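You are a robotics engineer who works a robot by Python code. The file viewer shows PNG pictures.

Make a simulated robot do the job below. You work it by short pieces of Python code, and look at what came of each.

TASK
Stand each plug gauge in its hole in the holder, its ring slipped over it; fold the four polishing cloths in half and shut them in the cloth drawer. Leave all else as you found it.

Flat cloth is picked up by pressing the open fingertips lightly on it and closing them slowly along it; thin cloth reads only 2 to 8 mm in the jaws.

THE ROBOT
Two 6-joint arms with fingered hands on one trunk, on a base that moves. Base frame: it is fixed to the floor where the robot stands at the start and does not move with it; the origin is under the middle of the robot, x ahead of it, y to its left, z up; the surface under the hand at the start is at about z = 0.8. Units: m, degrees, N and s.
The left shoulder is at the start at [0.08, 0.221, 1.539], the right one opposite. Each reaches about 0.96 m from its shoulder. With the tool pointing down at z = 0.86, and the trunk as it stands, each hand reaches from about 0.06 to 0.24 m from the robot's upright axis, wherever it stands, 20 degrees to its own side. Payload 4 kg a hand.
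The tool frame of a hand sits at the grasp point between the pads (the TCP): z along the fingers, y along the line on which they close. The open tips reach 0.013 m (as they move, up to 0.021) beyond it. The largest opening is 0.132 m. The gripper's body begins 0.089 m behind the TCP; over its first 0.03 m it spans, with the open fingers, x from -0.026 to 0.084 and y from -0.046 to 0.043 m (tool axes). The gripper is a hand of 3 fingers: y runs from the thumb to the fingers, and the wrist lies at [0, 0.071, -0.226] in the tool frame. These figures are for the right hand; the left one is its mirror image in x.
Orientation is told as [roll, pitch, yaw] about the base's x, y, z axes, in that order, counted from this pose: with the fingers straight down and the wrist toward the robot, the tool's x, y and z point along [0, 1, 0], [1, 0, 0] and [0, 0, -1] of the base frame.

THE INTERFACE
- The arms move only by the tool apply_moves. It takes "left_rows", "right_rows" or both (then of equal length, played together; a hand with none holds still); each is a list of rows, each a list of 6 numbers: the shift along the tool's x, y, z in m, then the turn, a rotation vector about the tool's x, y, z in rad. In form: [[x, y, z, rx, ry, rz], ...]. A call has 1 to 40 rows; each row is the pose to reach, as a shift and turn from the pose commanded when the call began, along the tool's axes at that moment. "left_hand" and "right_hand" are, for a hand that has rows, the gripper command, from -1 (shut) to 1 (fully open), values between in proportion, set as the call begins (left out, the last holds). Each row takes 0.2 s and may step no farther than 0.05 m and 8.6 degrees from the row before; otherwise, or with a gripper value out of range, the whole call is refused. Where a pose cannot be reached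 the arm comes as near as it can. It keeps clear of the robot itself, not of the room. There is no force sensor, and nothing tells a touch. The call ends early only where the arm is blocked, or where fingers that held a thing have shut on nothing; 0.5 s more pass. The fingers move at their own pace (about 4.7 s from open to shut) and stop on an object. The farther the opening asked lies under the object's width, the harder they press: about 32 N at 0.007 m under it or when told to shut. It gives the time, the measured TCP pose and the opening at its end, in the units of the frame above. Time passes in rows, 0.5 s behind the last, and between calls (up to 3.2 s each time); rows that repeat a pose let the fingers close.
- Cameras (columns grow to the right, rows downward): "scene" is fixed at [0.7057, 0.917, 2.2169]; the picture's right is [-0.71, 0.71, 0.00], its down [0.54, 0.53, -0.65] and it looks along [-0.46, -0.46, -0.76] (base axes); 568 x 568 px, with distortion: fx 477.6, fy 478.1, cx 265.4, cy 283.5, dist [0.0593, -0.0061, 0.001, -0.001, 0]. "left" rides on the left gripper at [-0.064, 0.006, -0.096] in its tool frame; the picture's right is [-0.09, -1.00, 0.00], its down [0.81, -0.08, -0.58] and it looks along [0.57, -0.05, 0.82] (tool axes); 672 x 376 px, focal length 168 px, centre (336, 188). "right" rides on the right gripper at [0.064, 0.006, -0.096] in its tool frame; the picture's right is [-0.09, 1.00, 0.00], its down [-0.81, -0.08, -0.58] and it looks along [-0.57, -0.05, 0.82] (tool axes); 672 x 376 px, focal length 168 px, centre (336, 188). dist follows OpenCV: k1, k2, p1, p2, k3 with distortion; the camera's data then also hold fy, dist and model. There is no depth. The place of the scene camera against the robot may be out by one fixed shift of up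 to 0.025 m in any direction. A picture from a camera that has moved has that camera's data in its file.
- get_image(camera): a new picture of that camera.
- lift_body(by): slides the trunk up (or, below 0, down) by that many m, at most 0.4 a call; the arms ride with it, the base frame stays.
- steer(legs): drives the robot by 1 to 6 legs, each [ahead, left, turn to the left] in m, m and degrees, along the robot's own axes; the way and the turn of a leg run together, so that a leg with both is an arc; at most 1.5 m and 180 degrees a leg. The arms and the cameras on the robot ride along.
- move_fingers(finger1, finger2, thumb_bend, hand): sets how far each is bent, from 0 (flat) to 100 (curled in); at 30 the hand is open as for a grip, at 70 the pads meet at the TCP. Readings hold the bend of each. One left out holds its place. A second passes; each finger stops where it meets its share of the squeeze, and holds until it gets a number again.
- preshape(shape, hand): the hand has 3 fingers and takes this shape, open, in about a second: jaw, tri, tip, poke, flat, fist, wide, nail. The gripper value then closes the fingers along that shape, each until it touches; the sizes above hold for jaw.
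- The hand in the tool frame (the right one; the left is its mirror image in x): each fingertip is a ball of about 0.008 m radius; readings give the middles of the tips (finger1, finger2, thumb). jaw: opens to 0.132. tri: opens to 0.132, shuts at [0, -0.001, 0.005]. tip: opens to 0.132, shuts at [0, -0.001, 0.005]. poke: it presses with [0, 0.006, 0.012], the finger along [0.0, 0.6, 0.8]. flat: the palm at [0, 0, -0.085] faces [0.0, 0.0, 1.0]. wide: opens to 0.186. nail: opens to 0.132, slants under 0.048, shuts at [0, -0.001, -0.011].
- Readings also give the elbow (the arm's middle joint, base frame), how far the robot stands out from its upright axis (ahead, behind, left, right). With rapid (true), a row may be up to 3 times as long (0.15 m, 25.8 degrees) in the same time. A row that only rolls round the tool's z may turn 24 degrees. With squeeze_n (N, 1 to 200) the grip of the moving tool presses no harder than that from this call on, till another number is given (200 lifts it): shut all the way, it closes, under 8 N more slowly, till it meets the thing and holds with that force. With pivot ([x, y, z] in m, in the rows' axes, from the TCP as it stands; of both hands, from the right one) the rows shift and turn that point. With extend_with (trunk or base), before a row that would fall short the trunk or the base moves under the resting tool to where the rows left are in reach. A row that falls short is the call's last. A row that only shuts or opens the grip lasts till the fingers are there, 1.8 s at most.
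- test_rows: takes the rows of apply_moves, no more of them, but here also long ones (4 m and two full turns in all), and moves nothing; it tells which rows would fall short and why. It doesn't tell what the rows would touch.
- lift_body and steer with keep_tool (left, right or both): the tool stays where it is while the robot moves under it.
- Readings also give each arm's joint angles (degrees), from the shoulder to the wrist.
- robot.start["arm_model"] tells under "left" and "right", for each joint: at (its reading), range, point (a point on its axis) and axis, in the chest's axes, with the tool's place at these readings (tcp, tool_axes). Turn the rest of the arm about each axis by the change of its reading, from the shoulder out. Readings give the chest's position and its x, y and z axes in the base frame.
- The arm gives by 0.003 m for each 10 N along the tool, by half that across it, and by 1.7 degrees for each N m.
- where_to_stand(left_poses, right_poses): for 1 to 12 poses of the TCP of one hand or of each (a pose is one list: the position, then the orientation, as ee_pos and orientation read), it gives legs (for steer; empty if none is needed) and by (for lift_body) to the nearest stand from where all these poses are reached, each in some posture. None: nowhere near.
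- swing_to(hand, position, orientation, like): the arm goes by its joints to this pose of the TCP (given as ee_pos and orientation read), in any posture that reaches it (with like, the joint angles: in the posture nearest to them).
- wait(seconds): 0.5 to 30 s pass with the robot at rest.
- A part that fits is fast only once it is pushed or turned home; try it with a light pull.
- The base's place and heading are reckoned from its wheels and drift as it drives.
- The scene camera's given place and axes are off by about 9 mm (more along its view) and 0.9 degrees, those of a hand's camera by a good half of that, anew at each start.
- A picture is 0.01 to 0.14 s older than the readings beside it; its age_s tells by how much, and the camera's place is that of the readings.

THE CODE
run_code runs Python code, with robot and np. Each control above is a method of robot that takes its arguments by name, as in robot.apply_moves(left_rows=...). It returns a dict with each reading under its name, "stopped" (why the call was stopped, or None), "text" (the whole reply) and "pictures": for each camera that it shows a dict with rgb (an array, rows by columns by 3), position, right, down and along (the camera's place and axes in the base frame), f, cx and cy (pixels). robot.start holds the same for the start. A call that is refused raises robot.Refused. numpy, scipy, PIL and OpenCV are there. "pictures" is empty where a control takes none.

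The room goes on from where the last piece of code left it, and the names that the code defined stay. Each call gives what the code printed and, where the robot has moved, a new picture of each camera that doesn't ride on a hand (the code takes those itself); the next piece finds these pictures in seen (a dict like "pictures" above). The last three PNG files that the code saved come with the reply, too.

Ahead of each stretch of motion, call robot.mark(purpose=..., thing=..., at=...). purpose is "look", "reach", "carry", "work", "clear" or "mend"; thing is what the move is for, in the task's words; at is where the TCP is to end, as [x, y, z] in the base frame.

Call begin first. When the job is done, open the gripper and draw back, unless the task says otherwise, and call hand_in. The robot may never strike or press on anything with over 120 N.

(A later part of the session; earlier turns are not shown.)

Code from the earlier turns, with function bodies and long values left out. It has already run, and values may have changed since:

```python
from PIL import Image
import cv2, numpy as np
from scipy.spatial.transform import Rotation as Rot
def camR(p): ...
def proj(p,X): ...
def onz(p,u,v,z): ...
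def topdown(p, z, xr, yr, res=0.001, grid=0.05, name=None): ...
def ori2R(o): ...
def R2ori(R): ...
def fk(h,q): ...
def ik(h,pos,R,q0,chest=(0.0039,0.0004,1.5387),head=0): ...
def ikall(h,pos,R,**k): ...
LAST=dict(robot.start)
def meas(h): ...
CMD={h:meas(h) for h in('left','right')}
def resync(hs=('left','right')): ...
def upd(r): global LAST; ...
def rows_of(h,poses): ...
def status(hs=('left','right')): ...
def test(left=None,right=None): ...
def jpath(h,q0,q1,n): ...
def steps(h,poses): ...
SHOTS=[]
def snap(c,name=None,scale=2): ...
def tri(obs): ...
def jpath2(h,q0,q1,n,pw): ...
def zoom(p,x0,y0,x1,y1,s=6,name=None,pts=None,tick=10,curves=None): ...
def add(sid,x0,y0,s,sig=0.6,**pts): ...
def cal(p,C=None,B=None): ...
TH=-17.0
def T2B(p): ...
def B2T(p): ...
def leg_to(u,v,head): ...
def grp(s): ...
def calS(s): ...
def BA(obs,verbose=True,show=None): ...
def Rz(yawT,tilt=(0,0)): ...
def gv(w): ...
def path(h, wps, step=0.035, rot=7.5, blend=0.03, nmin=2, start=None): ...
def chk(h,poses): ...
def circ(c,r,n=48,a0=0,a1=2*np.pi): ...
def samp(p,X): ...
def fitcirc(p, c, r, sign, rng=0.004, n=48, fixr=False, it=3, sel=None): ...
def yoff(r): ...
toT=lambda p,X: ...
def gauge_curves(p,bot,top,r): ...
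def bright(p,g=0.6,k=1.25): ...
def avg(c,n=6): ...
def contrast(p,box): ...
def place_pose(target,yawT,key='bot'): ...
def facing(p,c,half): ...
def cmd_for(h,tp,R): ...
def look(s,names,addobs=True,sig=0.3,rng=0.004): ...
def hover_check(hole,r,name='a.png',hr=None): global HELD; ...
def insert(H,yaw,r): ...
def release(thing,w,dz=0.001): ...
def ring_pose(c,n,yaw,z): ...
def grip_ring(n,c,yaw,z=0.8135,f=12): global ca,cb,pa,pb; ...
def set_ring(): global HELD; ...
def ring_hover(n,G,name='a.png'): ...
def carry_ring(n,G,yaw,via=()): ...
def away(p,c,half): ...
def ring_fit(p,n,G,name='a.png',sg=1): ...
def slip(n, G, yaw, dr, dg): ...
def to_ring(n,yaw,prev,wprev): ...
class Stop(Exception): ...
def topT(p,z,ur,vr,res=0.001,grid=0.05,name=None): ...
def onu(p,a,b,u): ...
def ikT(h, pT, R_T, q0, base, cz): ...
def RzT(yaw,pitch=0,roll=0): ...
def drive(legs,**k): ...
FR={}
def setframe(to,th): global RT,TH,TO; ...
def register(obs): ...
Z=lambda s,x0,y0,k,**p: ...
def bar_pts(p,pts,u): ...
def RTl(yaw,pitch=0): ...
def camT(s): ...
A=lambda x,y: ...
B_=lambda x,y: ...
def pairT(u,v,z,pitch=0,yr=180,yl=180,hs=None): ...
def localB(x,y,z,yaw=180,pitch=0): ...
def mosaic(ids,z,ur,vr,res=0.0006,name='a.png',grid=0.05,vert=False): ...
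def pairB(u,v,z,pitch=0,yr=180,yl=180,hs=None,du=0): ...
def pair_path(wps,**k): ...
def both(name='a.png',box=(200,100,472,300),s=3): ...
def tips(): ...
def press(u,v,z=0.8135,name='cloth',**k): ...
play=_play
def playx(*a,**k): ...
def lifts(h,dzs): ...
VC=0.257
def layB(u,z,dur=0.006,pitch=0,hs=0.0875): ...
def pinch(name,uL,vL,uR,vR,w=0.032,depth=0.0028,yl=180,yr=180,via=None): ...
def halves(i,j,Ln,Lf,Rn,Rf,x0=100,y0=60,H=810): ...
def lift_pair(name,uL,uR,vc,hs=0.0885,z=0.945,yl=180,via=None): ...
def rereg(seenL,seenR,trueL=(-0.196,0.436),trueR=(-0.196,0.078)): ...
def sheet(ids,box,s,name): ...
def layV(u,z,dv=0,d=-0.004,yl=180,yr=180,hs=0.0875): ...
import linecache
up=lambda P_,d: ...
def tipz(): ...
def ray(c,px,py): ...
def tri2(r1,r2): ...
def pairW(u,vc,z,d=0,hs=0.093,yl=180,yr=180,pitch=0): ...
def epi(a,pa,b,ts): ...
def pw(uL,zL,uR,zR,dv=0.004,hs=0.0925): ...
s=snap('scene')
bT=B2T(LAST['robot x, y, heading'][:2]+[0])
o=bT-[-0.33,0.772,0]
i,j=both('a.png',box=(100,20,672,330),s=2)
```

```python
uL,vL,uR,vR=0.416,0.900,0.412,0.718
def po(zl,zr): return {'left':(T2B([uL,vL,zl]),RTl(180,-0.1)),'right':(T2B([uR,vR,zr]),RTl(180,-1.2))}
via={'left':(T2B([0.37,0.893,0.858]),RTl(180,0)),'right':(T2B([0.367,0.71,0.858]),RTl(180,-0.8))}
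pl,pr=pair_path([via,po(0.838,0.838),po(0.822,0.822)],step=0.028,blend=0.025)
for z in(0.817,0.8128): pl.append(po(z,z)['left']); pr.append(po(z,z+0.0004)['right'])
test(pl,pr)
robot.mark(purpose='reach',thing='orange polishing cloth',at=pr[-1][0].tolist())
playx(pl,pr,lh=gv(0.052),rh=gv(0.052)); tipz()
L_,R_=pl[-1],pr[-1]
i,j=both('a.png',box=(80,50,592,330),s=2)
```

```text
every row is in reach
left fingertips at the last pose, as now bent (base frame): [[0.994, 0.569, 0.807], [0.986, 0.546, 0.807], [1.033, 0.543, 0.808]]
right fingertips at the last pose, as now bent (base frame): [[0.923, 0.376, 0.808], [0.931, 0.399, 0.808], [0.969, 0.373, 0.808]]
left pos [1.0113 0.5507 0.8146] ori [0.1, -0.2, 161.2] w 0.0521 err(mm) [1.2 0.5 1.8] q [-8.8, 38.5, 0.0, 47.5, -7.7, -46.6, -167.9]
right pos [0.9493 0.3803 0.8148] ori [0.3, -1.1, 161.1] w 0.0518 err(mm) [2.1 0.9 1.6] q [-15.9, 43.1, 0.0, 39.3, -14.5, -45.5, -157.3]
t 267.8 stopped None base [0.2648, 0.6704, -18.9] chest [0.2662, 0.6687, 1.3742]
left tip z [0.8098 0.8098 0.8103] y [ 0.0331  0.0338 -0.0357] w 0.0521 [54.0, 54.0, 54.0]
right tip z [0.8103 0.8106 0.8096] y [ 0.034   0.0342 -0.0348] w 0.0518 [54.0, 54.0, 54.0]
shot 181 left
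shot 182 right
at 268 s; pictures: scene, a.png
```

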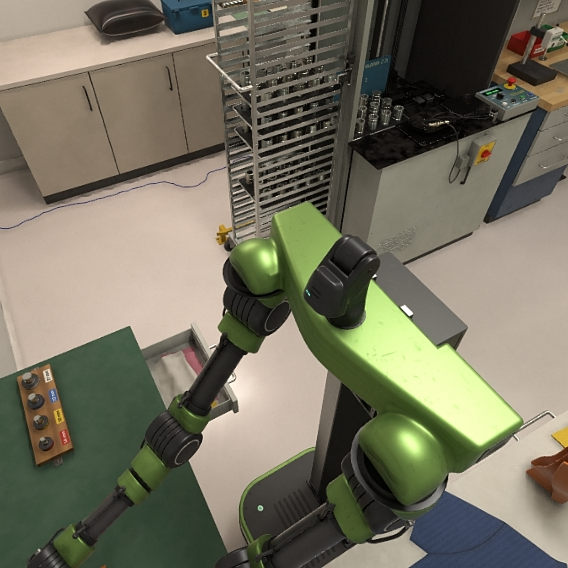

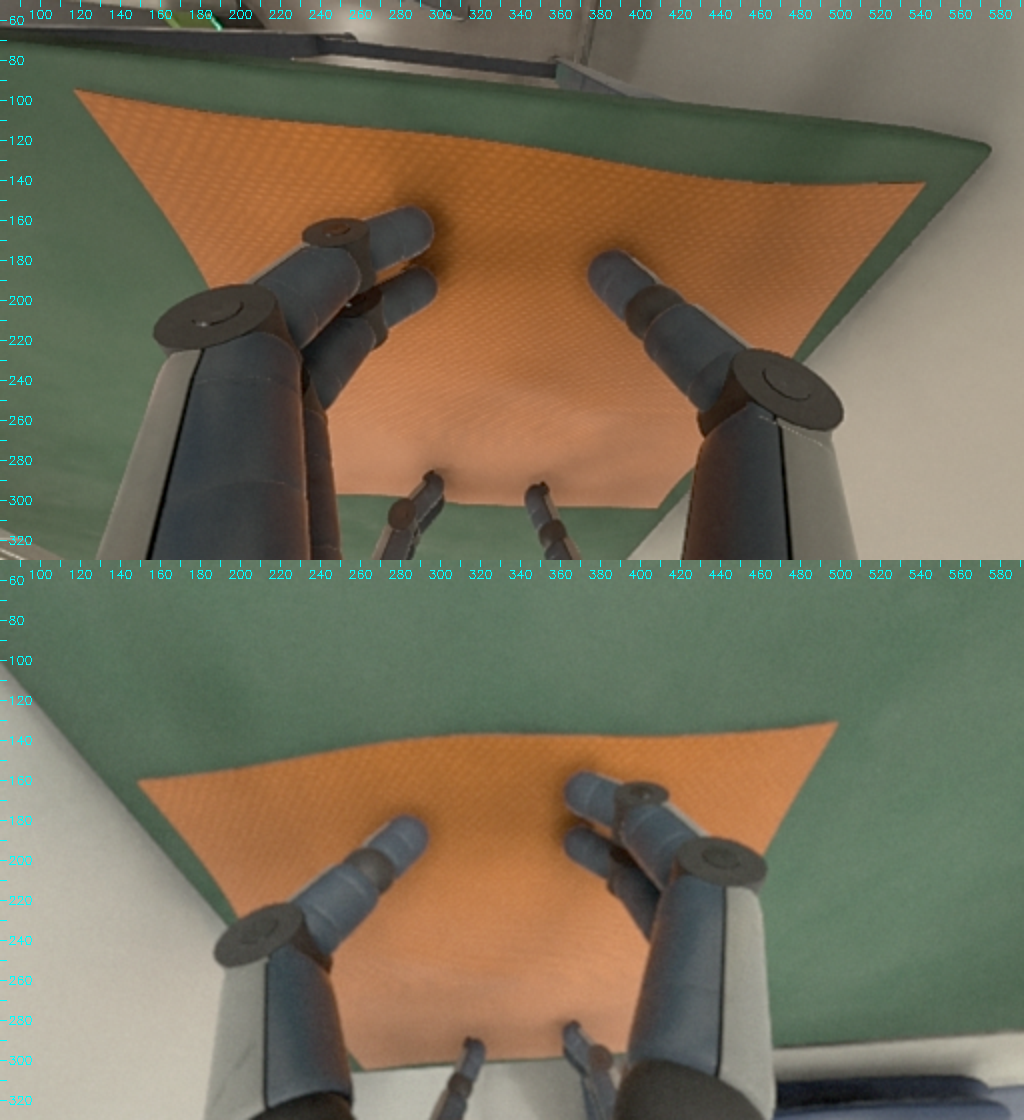

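```python
robot.mark(purpose='work',thing='orange polishing cloth',at=R_[0].tolist())
play([L_]*3,[R_]*3,lh=gv(0.018),rh=gv(0.018),squeeze_n=7.5); tipz()
i,j=both('a.png',box=(100,60,572,330),s=3)
mosaic([i,j],0.802,(0.26,0.58),(0.65,0.97),0.0005,'b.png')
```

```text
left pos [1.0119 0.5501 0.8137] ori [0.2, -0.1, 161.2] w 0.017 err(mm) [ 1.8 -0.1  0.9] q [-8.8, 38.4, 0.0, 47.5, -7.6, -46.4, -167.8]
right pos [0.9496 0.3805 0.8139] ori [0.2, -1.2, 161.0] w 0.018 err(mm) [2.4 1.1 0.7] q [-16.0, 43.1, 0.0, 39.2, -14.4, -45.4, -157.3]
t 269.7 stopped None base [0.2649, 0.6704, -18.9] chest [0.2669, 0.6685, 1.374]
left tip z [0.8104 0.8087 0.8121] y [ 0.015   0.0124 -0.0121] w 0.017 [66.0, 68.0, 66.0]
right tip z [0.8107 0.8093 0.8117] y [ 0.0144  0.012  -0.0129] w 0.018 [67.0, 68.0, 66.0]
shot 183 left
shot 184 right
at 270 s; pictures: scene, a.png, b.png
```

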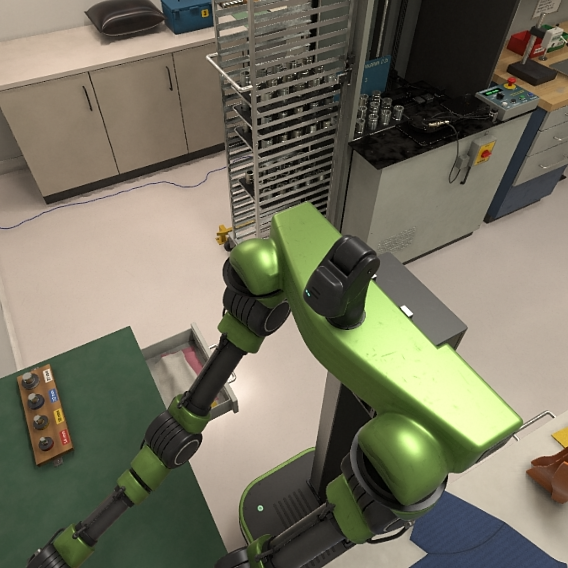

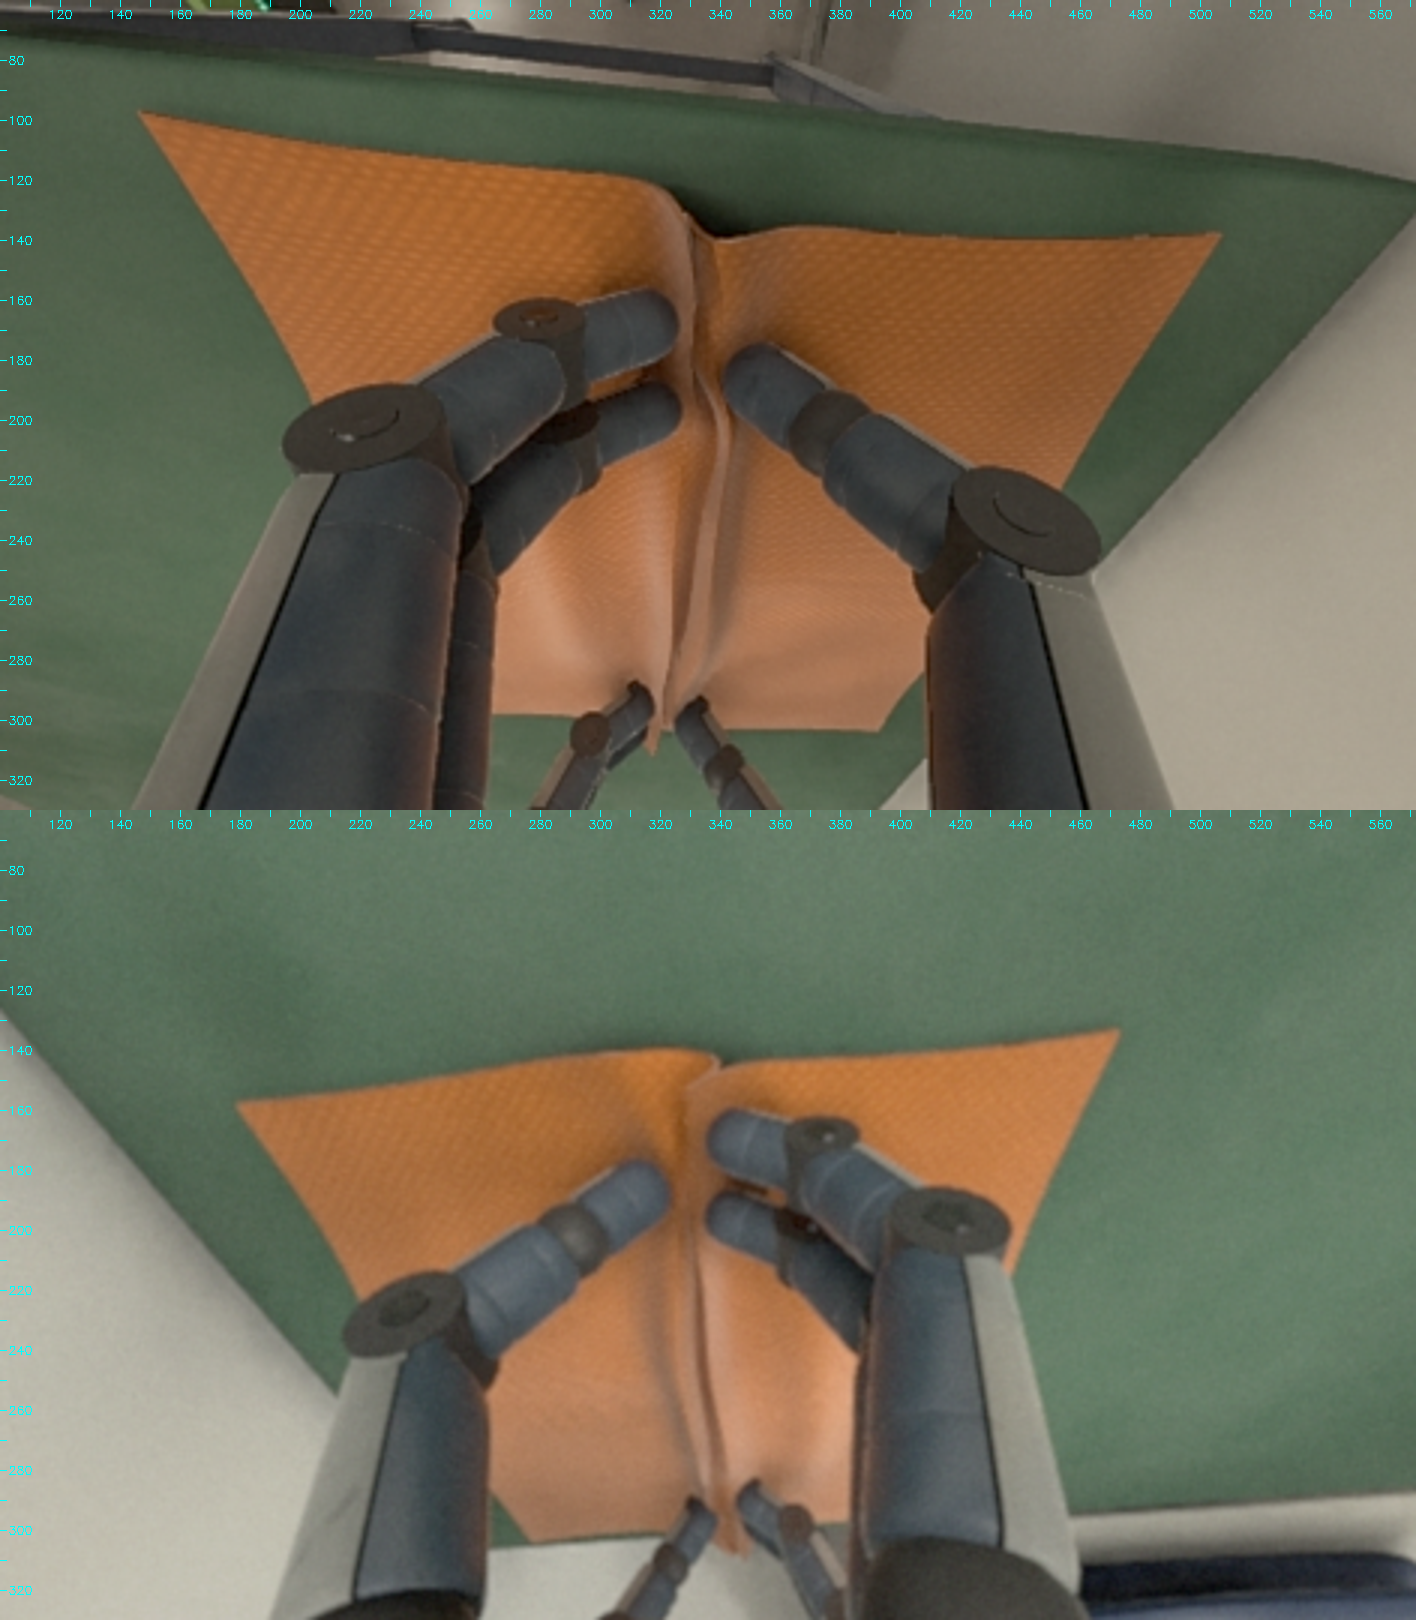

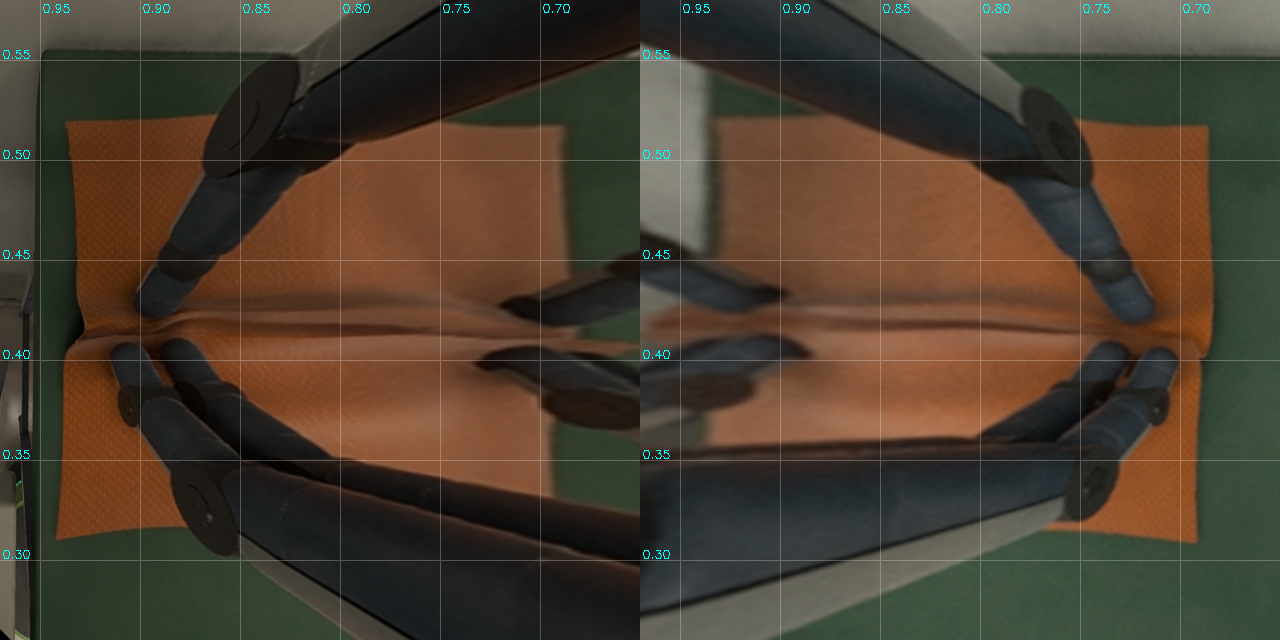

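```python
dz=(0,0,0,0,0,0.003,0.009,0.018,0.03,0.04)
play(lifts('left',dz),lifts('right',dz),lh=-1,rh=-1,squeeze_n=16); tipz()
i,j=both('a.png',box=(140,60,532,330),s=3)
```

```text
left pos [1.011  0.5508 0.8523] ori [0.2, -0.2, 161.2] w 0.0084 err(mm) [ 0.9  0.6 -0.5] q [-8.8, 37.1, 0.0, 56.5, -6.9, -54.1, -169.1]
right pos [0.9477 0.3801 0.8527] ori [0.3, -1.3, 161.0] w 0.0096 err(mm) [ 0.5  0.7 -0.5] q [-15.9, 40.7, 0.0, 50.4, -12.7, -53.9, -160.0]
t 273.4 stopped None base [0.2648, 0.6704, -18.9] chest [0.2676, 0.6683, 1.3739]
left tip z [0.8491 0.8494 0.8517] y [ 0.0088  0.0077 -0.0067] w 0.0084 [70.0, 71.0, 78.0]
right tip z [0.8497 0.849  0.8509] y [ 0.0087  0.0085 -0.007 ] w 0.0096 [70.0, 70.0, 69.0]
shot 185 left
shot 186 right
at 273 s; pictures: scene, a.png
```

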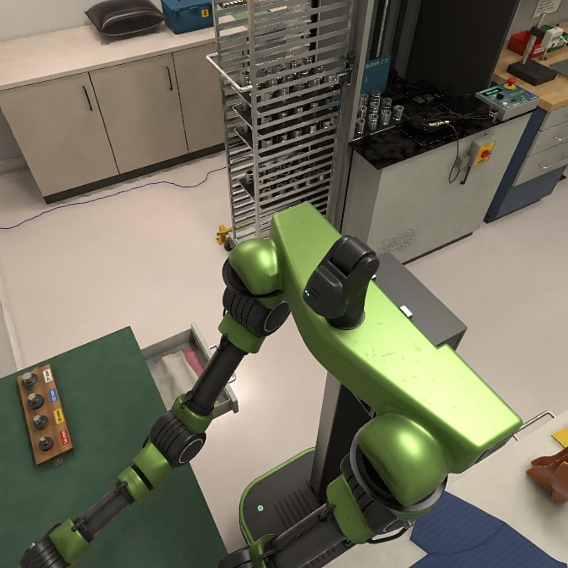

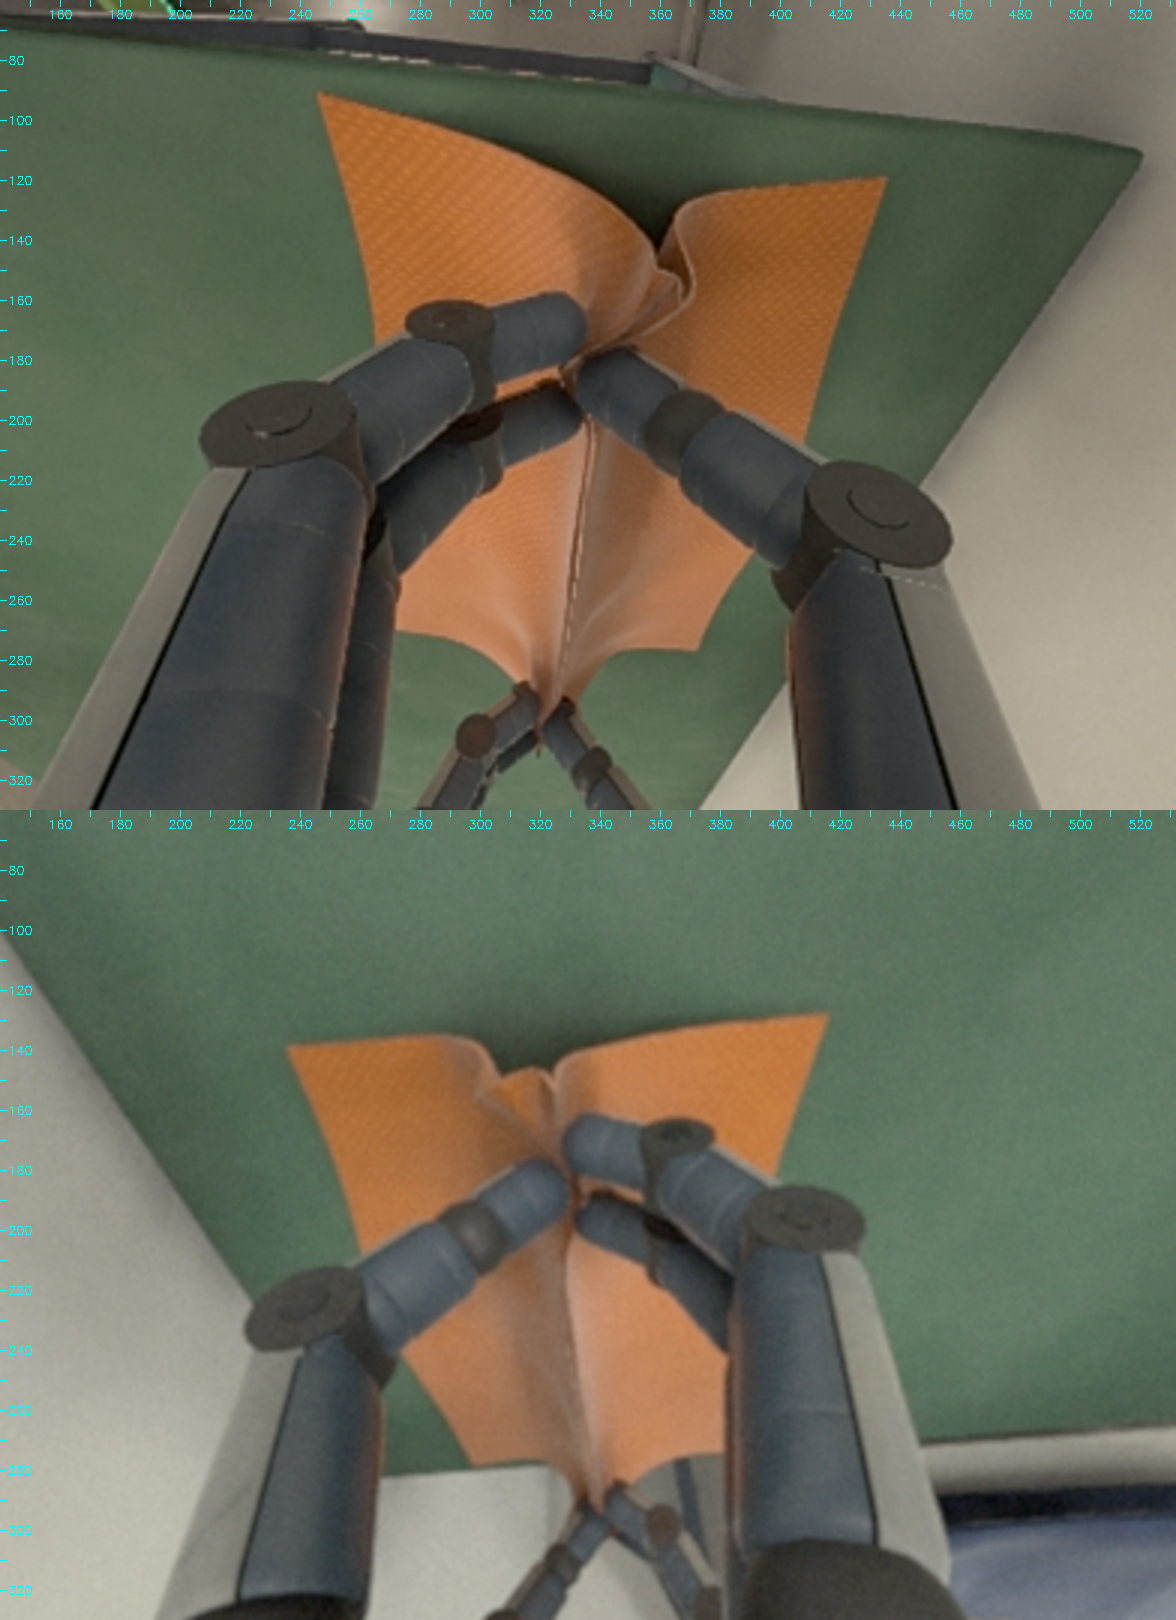

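```python
bT=B2T(LAST['robot x, y, heading'][:2]+[0])
wps=[pairW(0.414,0.807,0.90,-0.003,hs=0.091),pairW(0.40,0.795,0.945,-0.002,hs=0.091),pairW(bT[0]+0.70,bT[1]+0.004,0.96,0,hs=0.091)]
robot.mark(purpose='work',thing='orange polishing cloth',at=wps[-1]['right'][0].tolist())
pl,pr=pair_path(wps,step=0.02,blend=0.03); test(pl,pr); playx(pl,pr); tipz()
i,j=both('c.png',box=(230,70,450,310),s=3)
robot.mark(purpose='carry',thing='orange polishing cloth',at=pairW(-0.125,0.257,0.745)['right'][0].tolist())
drive([leg_to(-0.605,0.259,TH)]); tipz()
i,j=both('a.png',box=(130,40,542,320),s=2)
mosaic([i,j],0.767,(-0.3,0.1),(0.03,0.5),0.0007,'b.png')
print(B2T(meas('left')[0]),B2T(meas('right')[0]))
```

```text
every row is in reach
left fingertips at the last pose, as now bent (base frame): [[0.954, 0.548, 0.956], [0.947, 0.525, 0.956], [0.964, 0.532, 0.958]]
right fingertips at the last pose, as now bent (base frame): [[0.887, 0.353, 0.957], [0.895, 0.376, 0.956], [0.906, 0.359, 0.959]]
left pos [0.9588 0.5336 0.9592] ori [0.1, -0.2, 161.2] w 0.0084 err(mm) [ 1.1  0.5 -0.8] q [-12.8, 33.0, 0.0, 81.6, -8.4, -75.4, -167.9]
right pos [0.8994 0.3616 0.9594] ori [-0.1, -0.1, 161.1] w 0.0096 err(mm) [ 0.7  0.6 -0.6] q [-13.8, 33.1, 0.0, 81.3, -9.1, -75.3, -166.9]
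t 275.5 stopped None base [0.2648, 0.6704, -18.9] chest [0.2673, 0.6682, 1.3739]
left tip z [0.956  0.9562 0.9586] y [ 0.0088  0.0077 -0.0067] w 0.0084 [70.0, 71.0, 78.0]
right tip z [0.9561 0.9556 0.9578] y [ 0.0087  0.0085 -0.007 ] w 0.0096 [70.0, 70.0, 69.0]
shot 187 left
shot 188 right
left pos [0.5243 0.1136 0.9591] ori [0.1, -0.2, 160.7] w 0.0084 err(mm) [0. 0. 0.] q [-12.8, 33.0, 0.0, 81.5, -8.4, -75.4, -167.9]
right pos [ 0.463  -0.0577  0.9596] ori [-0.1, -0.1, 160.5] w 0.0096 err(mm) [0. 0. 0.] q [-13.8, 33.1, 0.0, 81.3, -9.1, -75.4, -166.9]
t 279.7 stopped None base [-0.172, 0.2608, -19.7] chest [-0.166, 0.255, 1.3739]
base T [-0.6082  0.2426  0.    ] -0.7640160106612122
left tip z [0.9559 0.9561 0.9585] y [ 0.0088  0.0077 -0.0067] w 0.0084 [70.0, 71.0, 78.0]
right tip z [0.9563 0.9558 0.958 ] y [ 0.0087  0.0085 -0.007 ] w 0.0096 [70.0, 70.0, 69.0]
shot 189 left
shot 190 right
[0.0982 0.3293 0.9591] [0.0958 0.1474 0.9596]
at 280 s; pictures: scene, c.png, a.png, b.png
```

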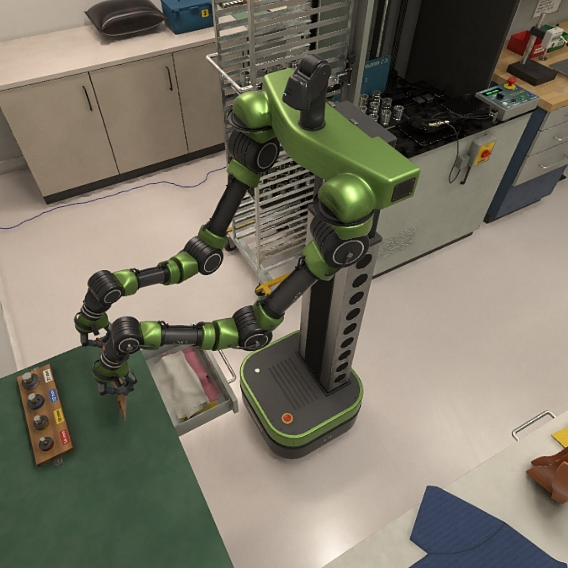

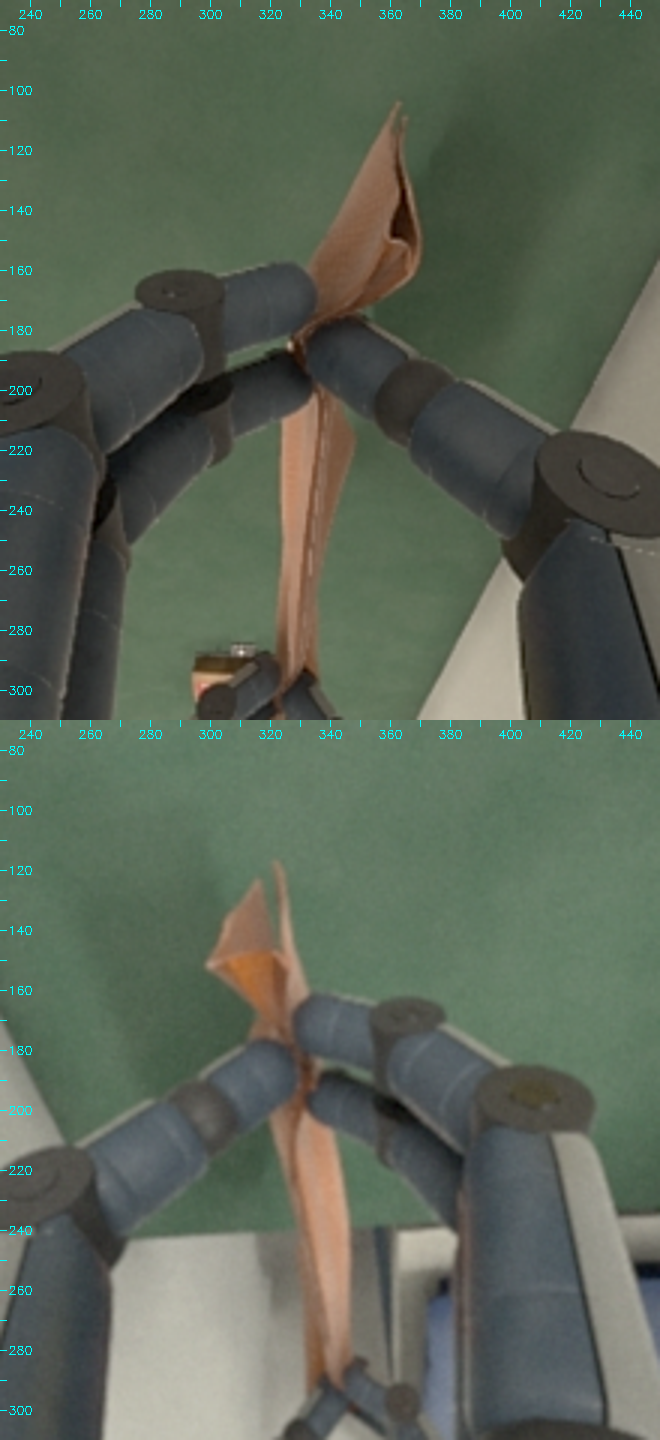

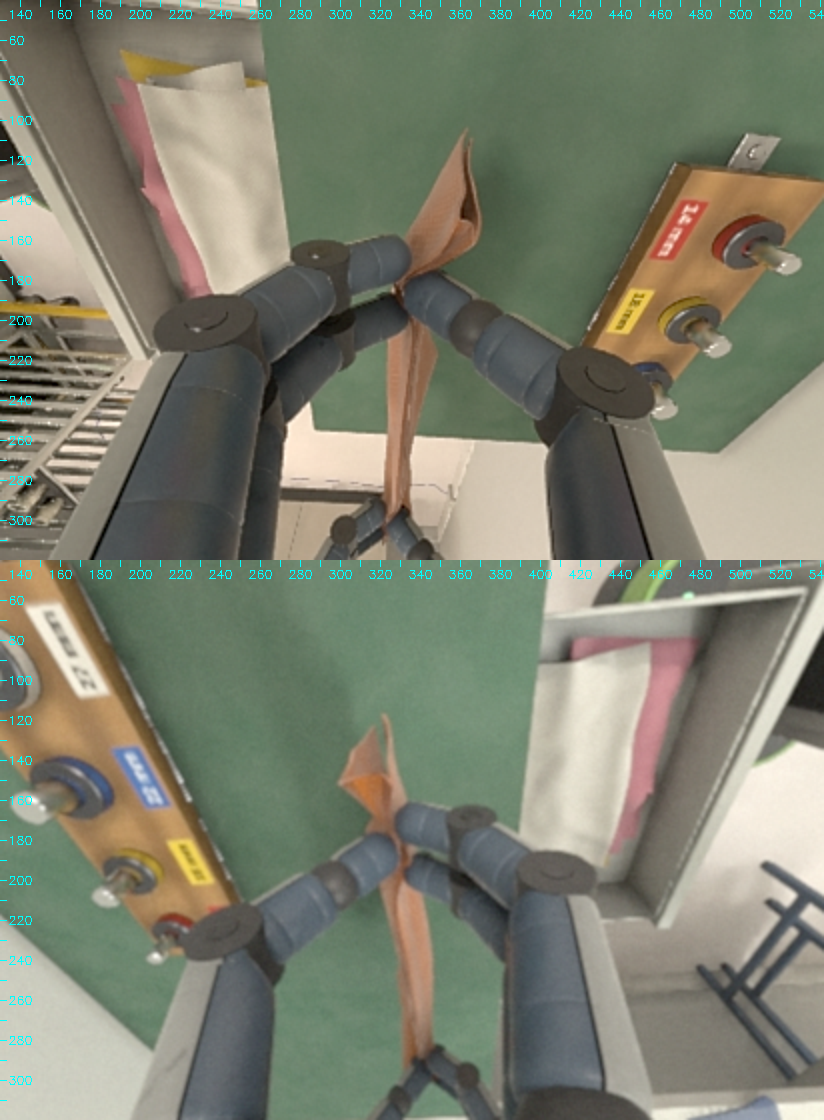

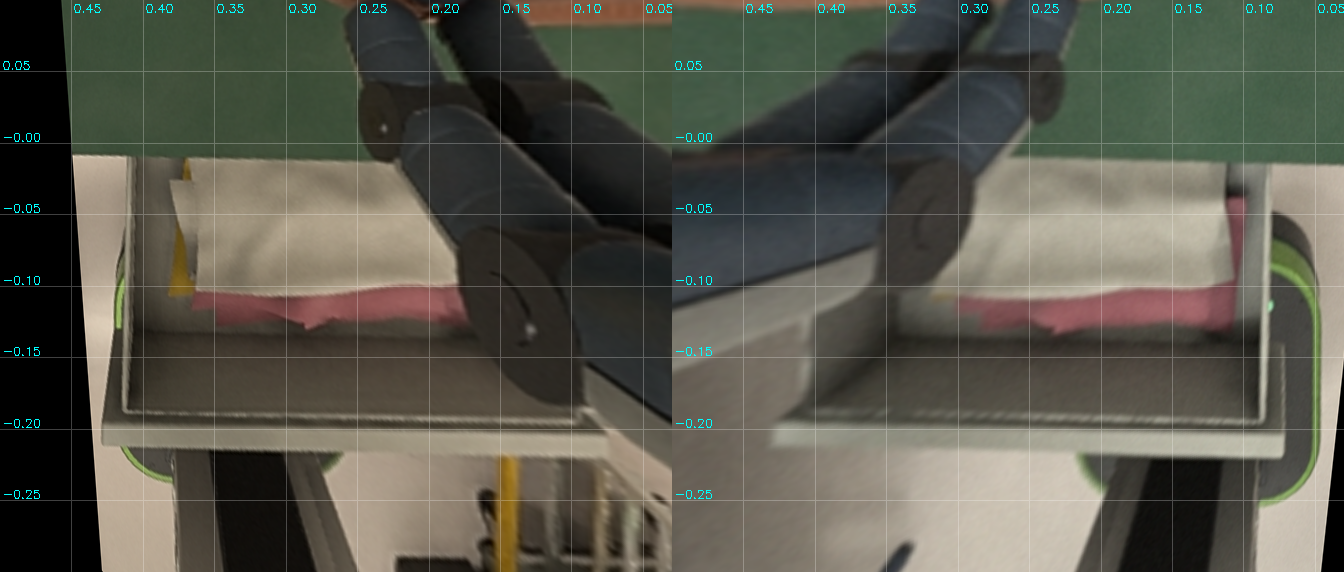

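```python
rereg((-0.196,0.429),(-0.203,0.072))
print(B2T(meas('left')[0]),B2T(meas('right')[0]))
wps=[pairW(u,VC-0.006,z,hs=0.091) for u,z in[(0.085,0.912),(0.045,0.878),(0.005,0.848),(-0.025,0.825),(-0.05,0.806),(-0.072,0.789),(-0.098,0.77)]]
pl,pr=pair_path(wps,step=0.018,blend=0.015); test(pl,pr); playx(pl,pr); tipz()
i,j=both('a.png',box=(200,70,510,310),s=3)
mosaic([i,j],0.715,(-0.2,0.04),(0.08,0.44),0.0005,'b.png')
```

```text
frame [ 0.3131 -0.173   0.    ] -20.059286703414212
[0.1001 0.3417 0.9591] [0.1013 0.1597 0.9596]
every row is in reach
left fingertips at the last pose, as now bent (base frame): [[0.334, 0.196, 0.767], [0.326, 0.173, 0.767], [0.344, 0.18, 0.769]]
right fingertips at the last pose, as now bent (base frame): [[0.263, 0.003, 0.767], [0.272, 0.025, 0.766], [0.283, 0.009, 0.769]]
left pos [0.338  0.182  0.7705] ori [0.2, -0.2, 160.2] w 0.0081 err(mm) [-0.3  0.1  0.5] q [-18.9, -1.4, 0.0, 97.5, -13.7, -58.5, -158.3]
right pos [0.2755 0.0106 0.77  ] ori [-0.1, -0.1, 160.0] w 0.0096 err(mm) [-0.4 -0.3  0. ] q [-21.4, -0.8, 0.0, 96.8, -16.2, -59.2, -154.3]
t 283.8 stopped None base [-0.172, 0.2608, -19.7] chest [-0.1685, 0.2556, 1.374]
left tip z [0.7673 0.7676 0.7699] y [ 0.0088  0.0077 -0.0067] w 0.0081 [70.0, 71.0, 78.0]
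right tip z [0.7667 0.7662 0.7684] y [ 0.0087  0.0085 -0.007 ] w 0.0096 [70.0, 70.0, 69.0]
shot 191 left
shot 192 right
at 284 s; pictures: scene, a.png, b.png
```

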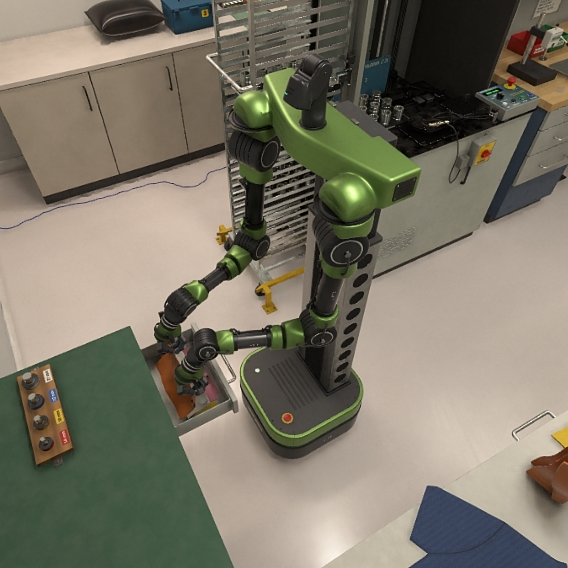

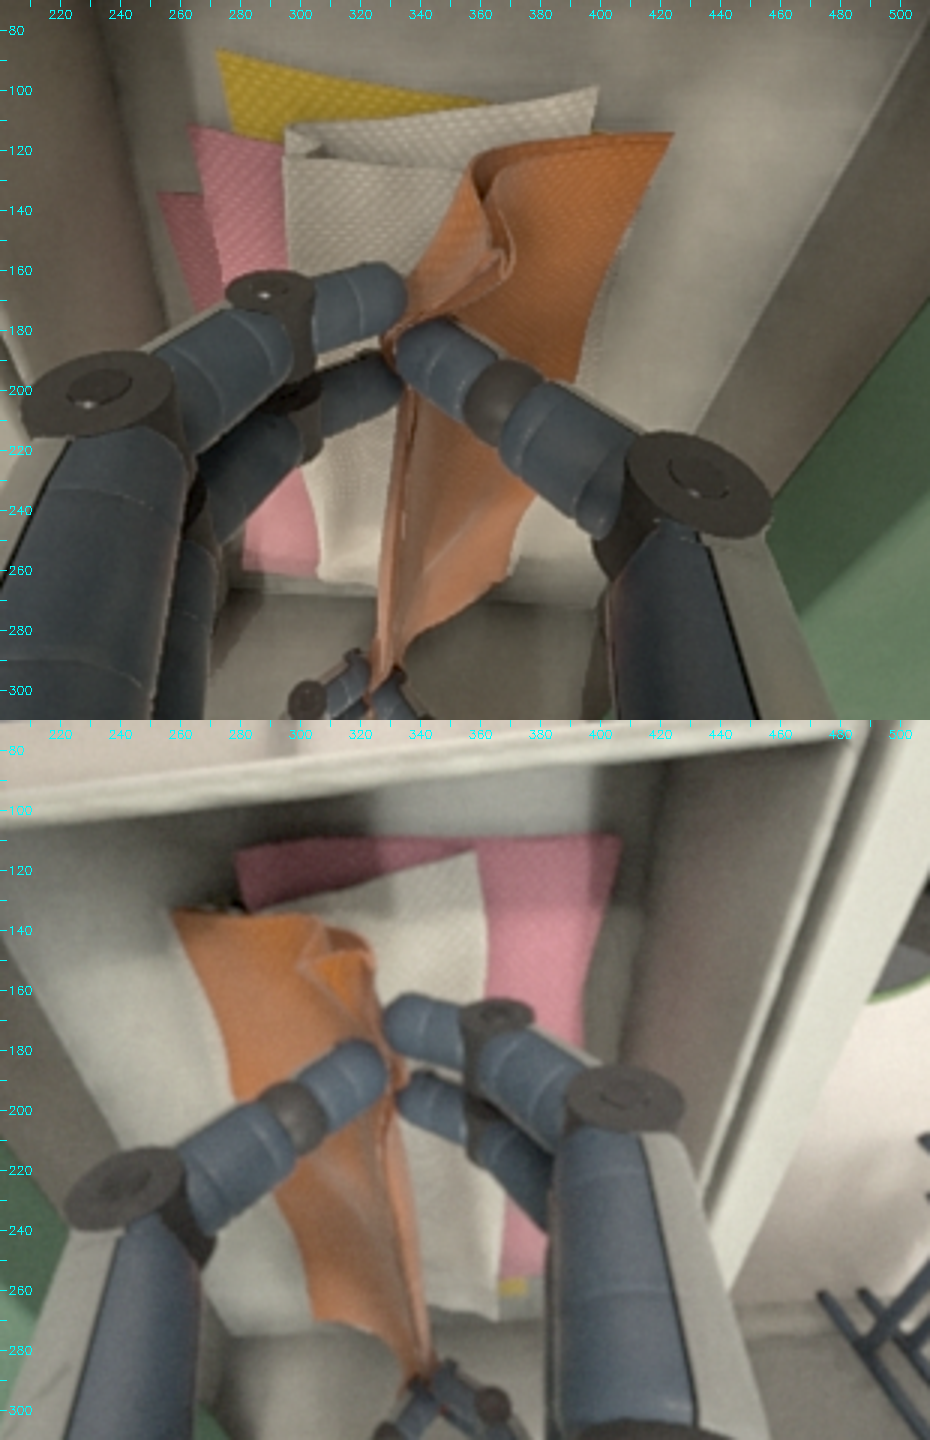

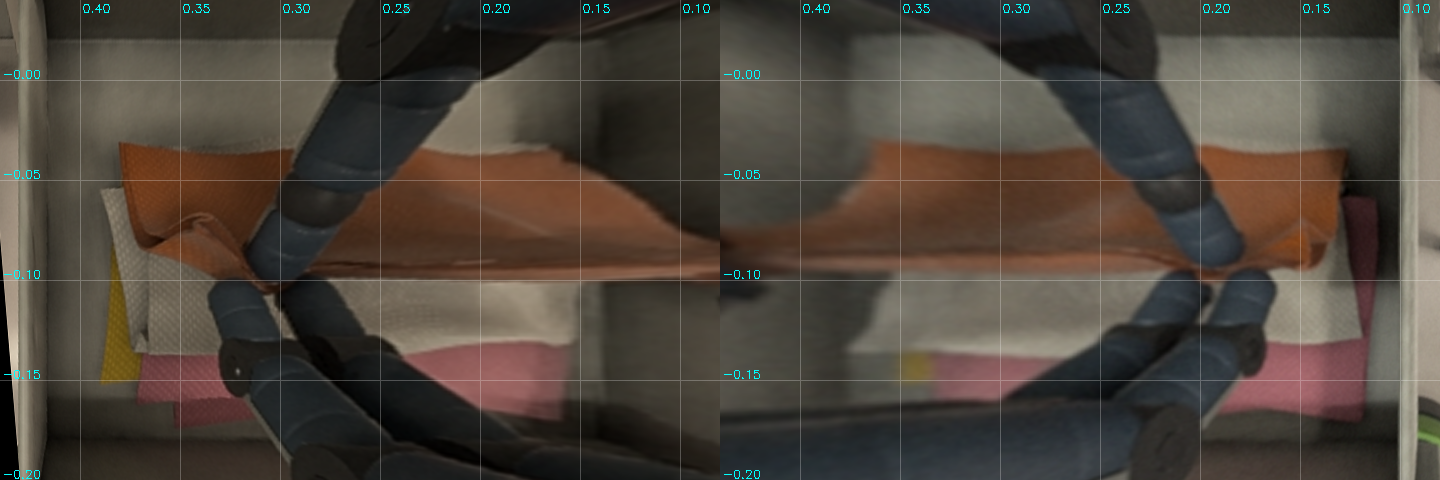

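```python
wps=[pairW(u,VC-0.006,z,hs=0.091) for u,z in[(-0.116,0.755),(-0.127,0.739)]]
pl,pr=pair_path(wps,step=0.014,blend=0.012); test(pl,pr); playx(pl,pr)
wps=[pairW(u,VC-0.006,z,hs=0.091) for u,z in[(-0.128,0.77),(-0.135,0.82),(-0.15,0.87)]]
robot.mark(purpose='clear',thing='orange polishing cloth',at=wps[-1]['right'][0].tolist())
play([CMD['left']]*3,[CMD['right']]*3,lh=gv(0.03),rh=gv(0.03),squeeze_n=200); tipz()
both('c.png',box=(200,70,510,310),s=2)
pl,pr=pair_path(wps,step=0.03,blend=0.02); test(pl,pr); play(pl,pr)
i,j=both('a.png',box=(220,70,450,260),s=4)
mosaic([i,j],0.72,(-0.2,0.04),(0.08,0.44),0.0005,'b.png')
```

```text
every row is in reach
left fingertips at the last pose, as now bent (base frame): [[0.306, 0.206, 0.736], [0.299, 0.183, 0.736], [0.316, 0.189, 0.738]]
right fingertips at the last pose, as now bent (base frame): [[0.236, 0.013, 0.736], [0.245, 0.035, 0.735], [0.255, 0.019, 0.738]]
left pos [0.3107 0.1915 0.7394] ori [0.1, -0.3, 160.2] w 0.0081 err(mm) [-0.4 -0.3  0.4] q [-20.5, -5.2, 0.0, 96.4, -15.6, -54.1, -155.0]
right pos [0.2482 0.0207 0.7394] ori [-0.1, -0.2, 160.0] w 0.0096 err(mm) [-0.5 -0.1  0.4] q [-23.2, -4.6, 0.0, 95.8, -18.3, -55.1, -150.5]
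t 285.4 stopped None base [-0.1719, 0.2608, -19.7] chest [-0.1686, 0.2556, 1.374]
left pos [0.3107 0.1917 0.7395] ori [0.1, -0.3, 160.2] w 0.0301 err(mm) [-0.4 -0.1  0.5] q [-20.5, -5.2, 0.0, 96.4, -15.6, -54.1, -155.0]
right pos [0.2483 0.021  0.739 ] ori [-0.1, -0.2, 160.0] w 0.0301 err(mm) [-0.4  0.2  0. ] q [-23.2, -4.6, 0.0, 95.7, -18.4, -55.0, -150.4]
t 287.2 stopped None base [-0.172, 0.2608, -19.7] chest [-0.1687, 0.2556, 1.374]
left tip z [0.7348 0.7344 0.7348] y [ 0.0233  0.023  -0.0241] w 0.0301 [61.0, 61.0, 61.0]
right tip z [0.735  0.7338 0.7348] y [ 0.0228  0.0234 -0.0242] w 0.0301 [61.0, 61.0, 61.0]
shot 193 left
shot 194 right
every row is in reach
left fingertips at the last pose, as now bent (base frame): [[0.272, 0.219, 0.865], [0.263, 0.196, 0.865], [0.312, 0.191, 0.866]]
right fingertips at the last pose, as now bent (base frame): [[0.201, 0.026, 0.865], [0.21, 0.048, 0.865], [0.25, 0.021, 0.866]]
left pos [0.2885 0.2    0.8706] ori [0.1, -0.2, 160.2] w 0.0301 err(mm) [-1.   0.3  0.6] q [-21.9, -6.6, 0.0, 119.8, -13.9, -75.7, -159.7]
right pos [0.227  0.0286 0.8695] ori [-0.1, -0.1, 160.0] w 0.0301 err(mm) [-0.1 -0.1 -0.5] q [-24.8, -5.8, 0.0, 118.8, -16.4, -76.4, -156.0]
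t 288.9 stopped None base [-0.172, 0.2608, -19.7] chest [-0.1689, 0.2557, 1.3739]
shot 195 left
shot 196 right
at 289 s; pictures: scene, c.png, a.png, b.png
```

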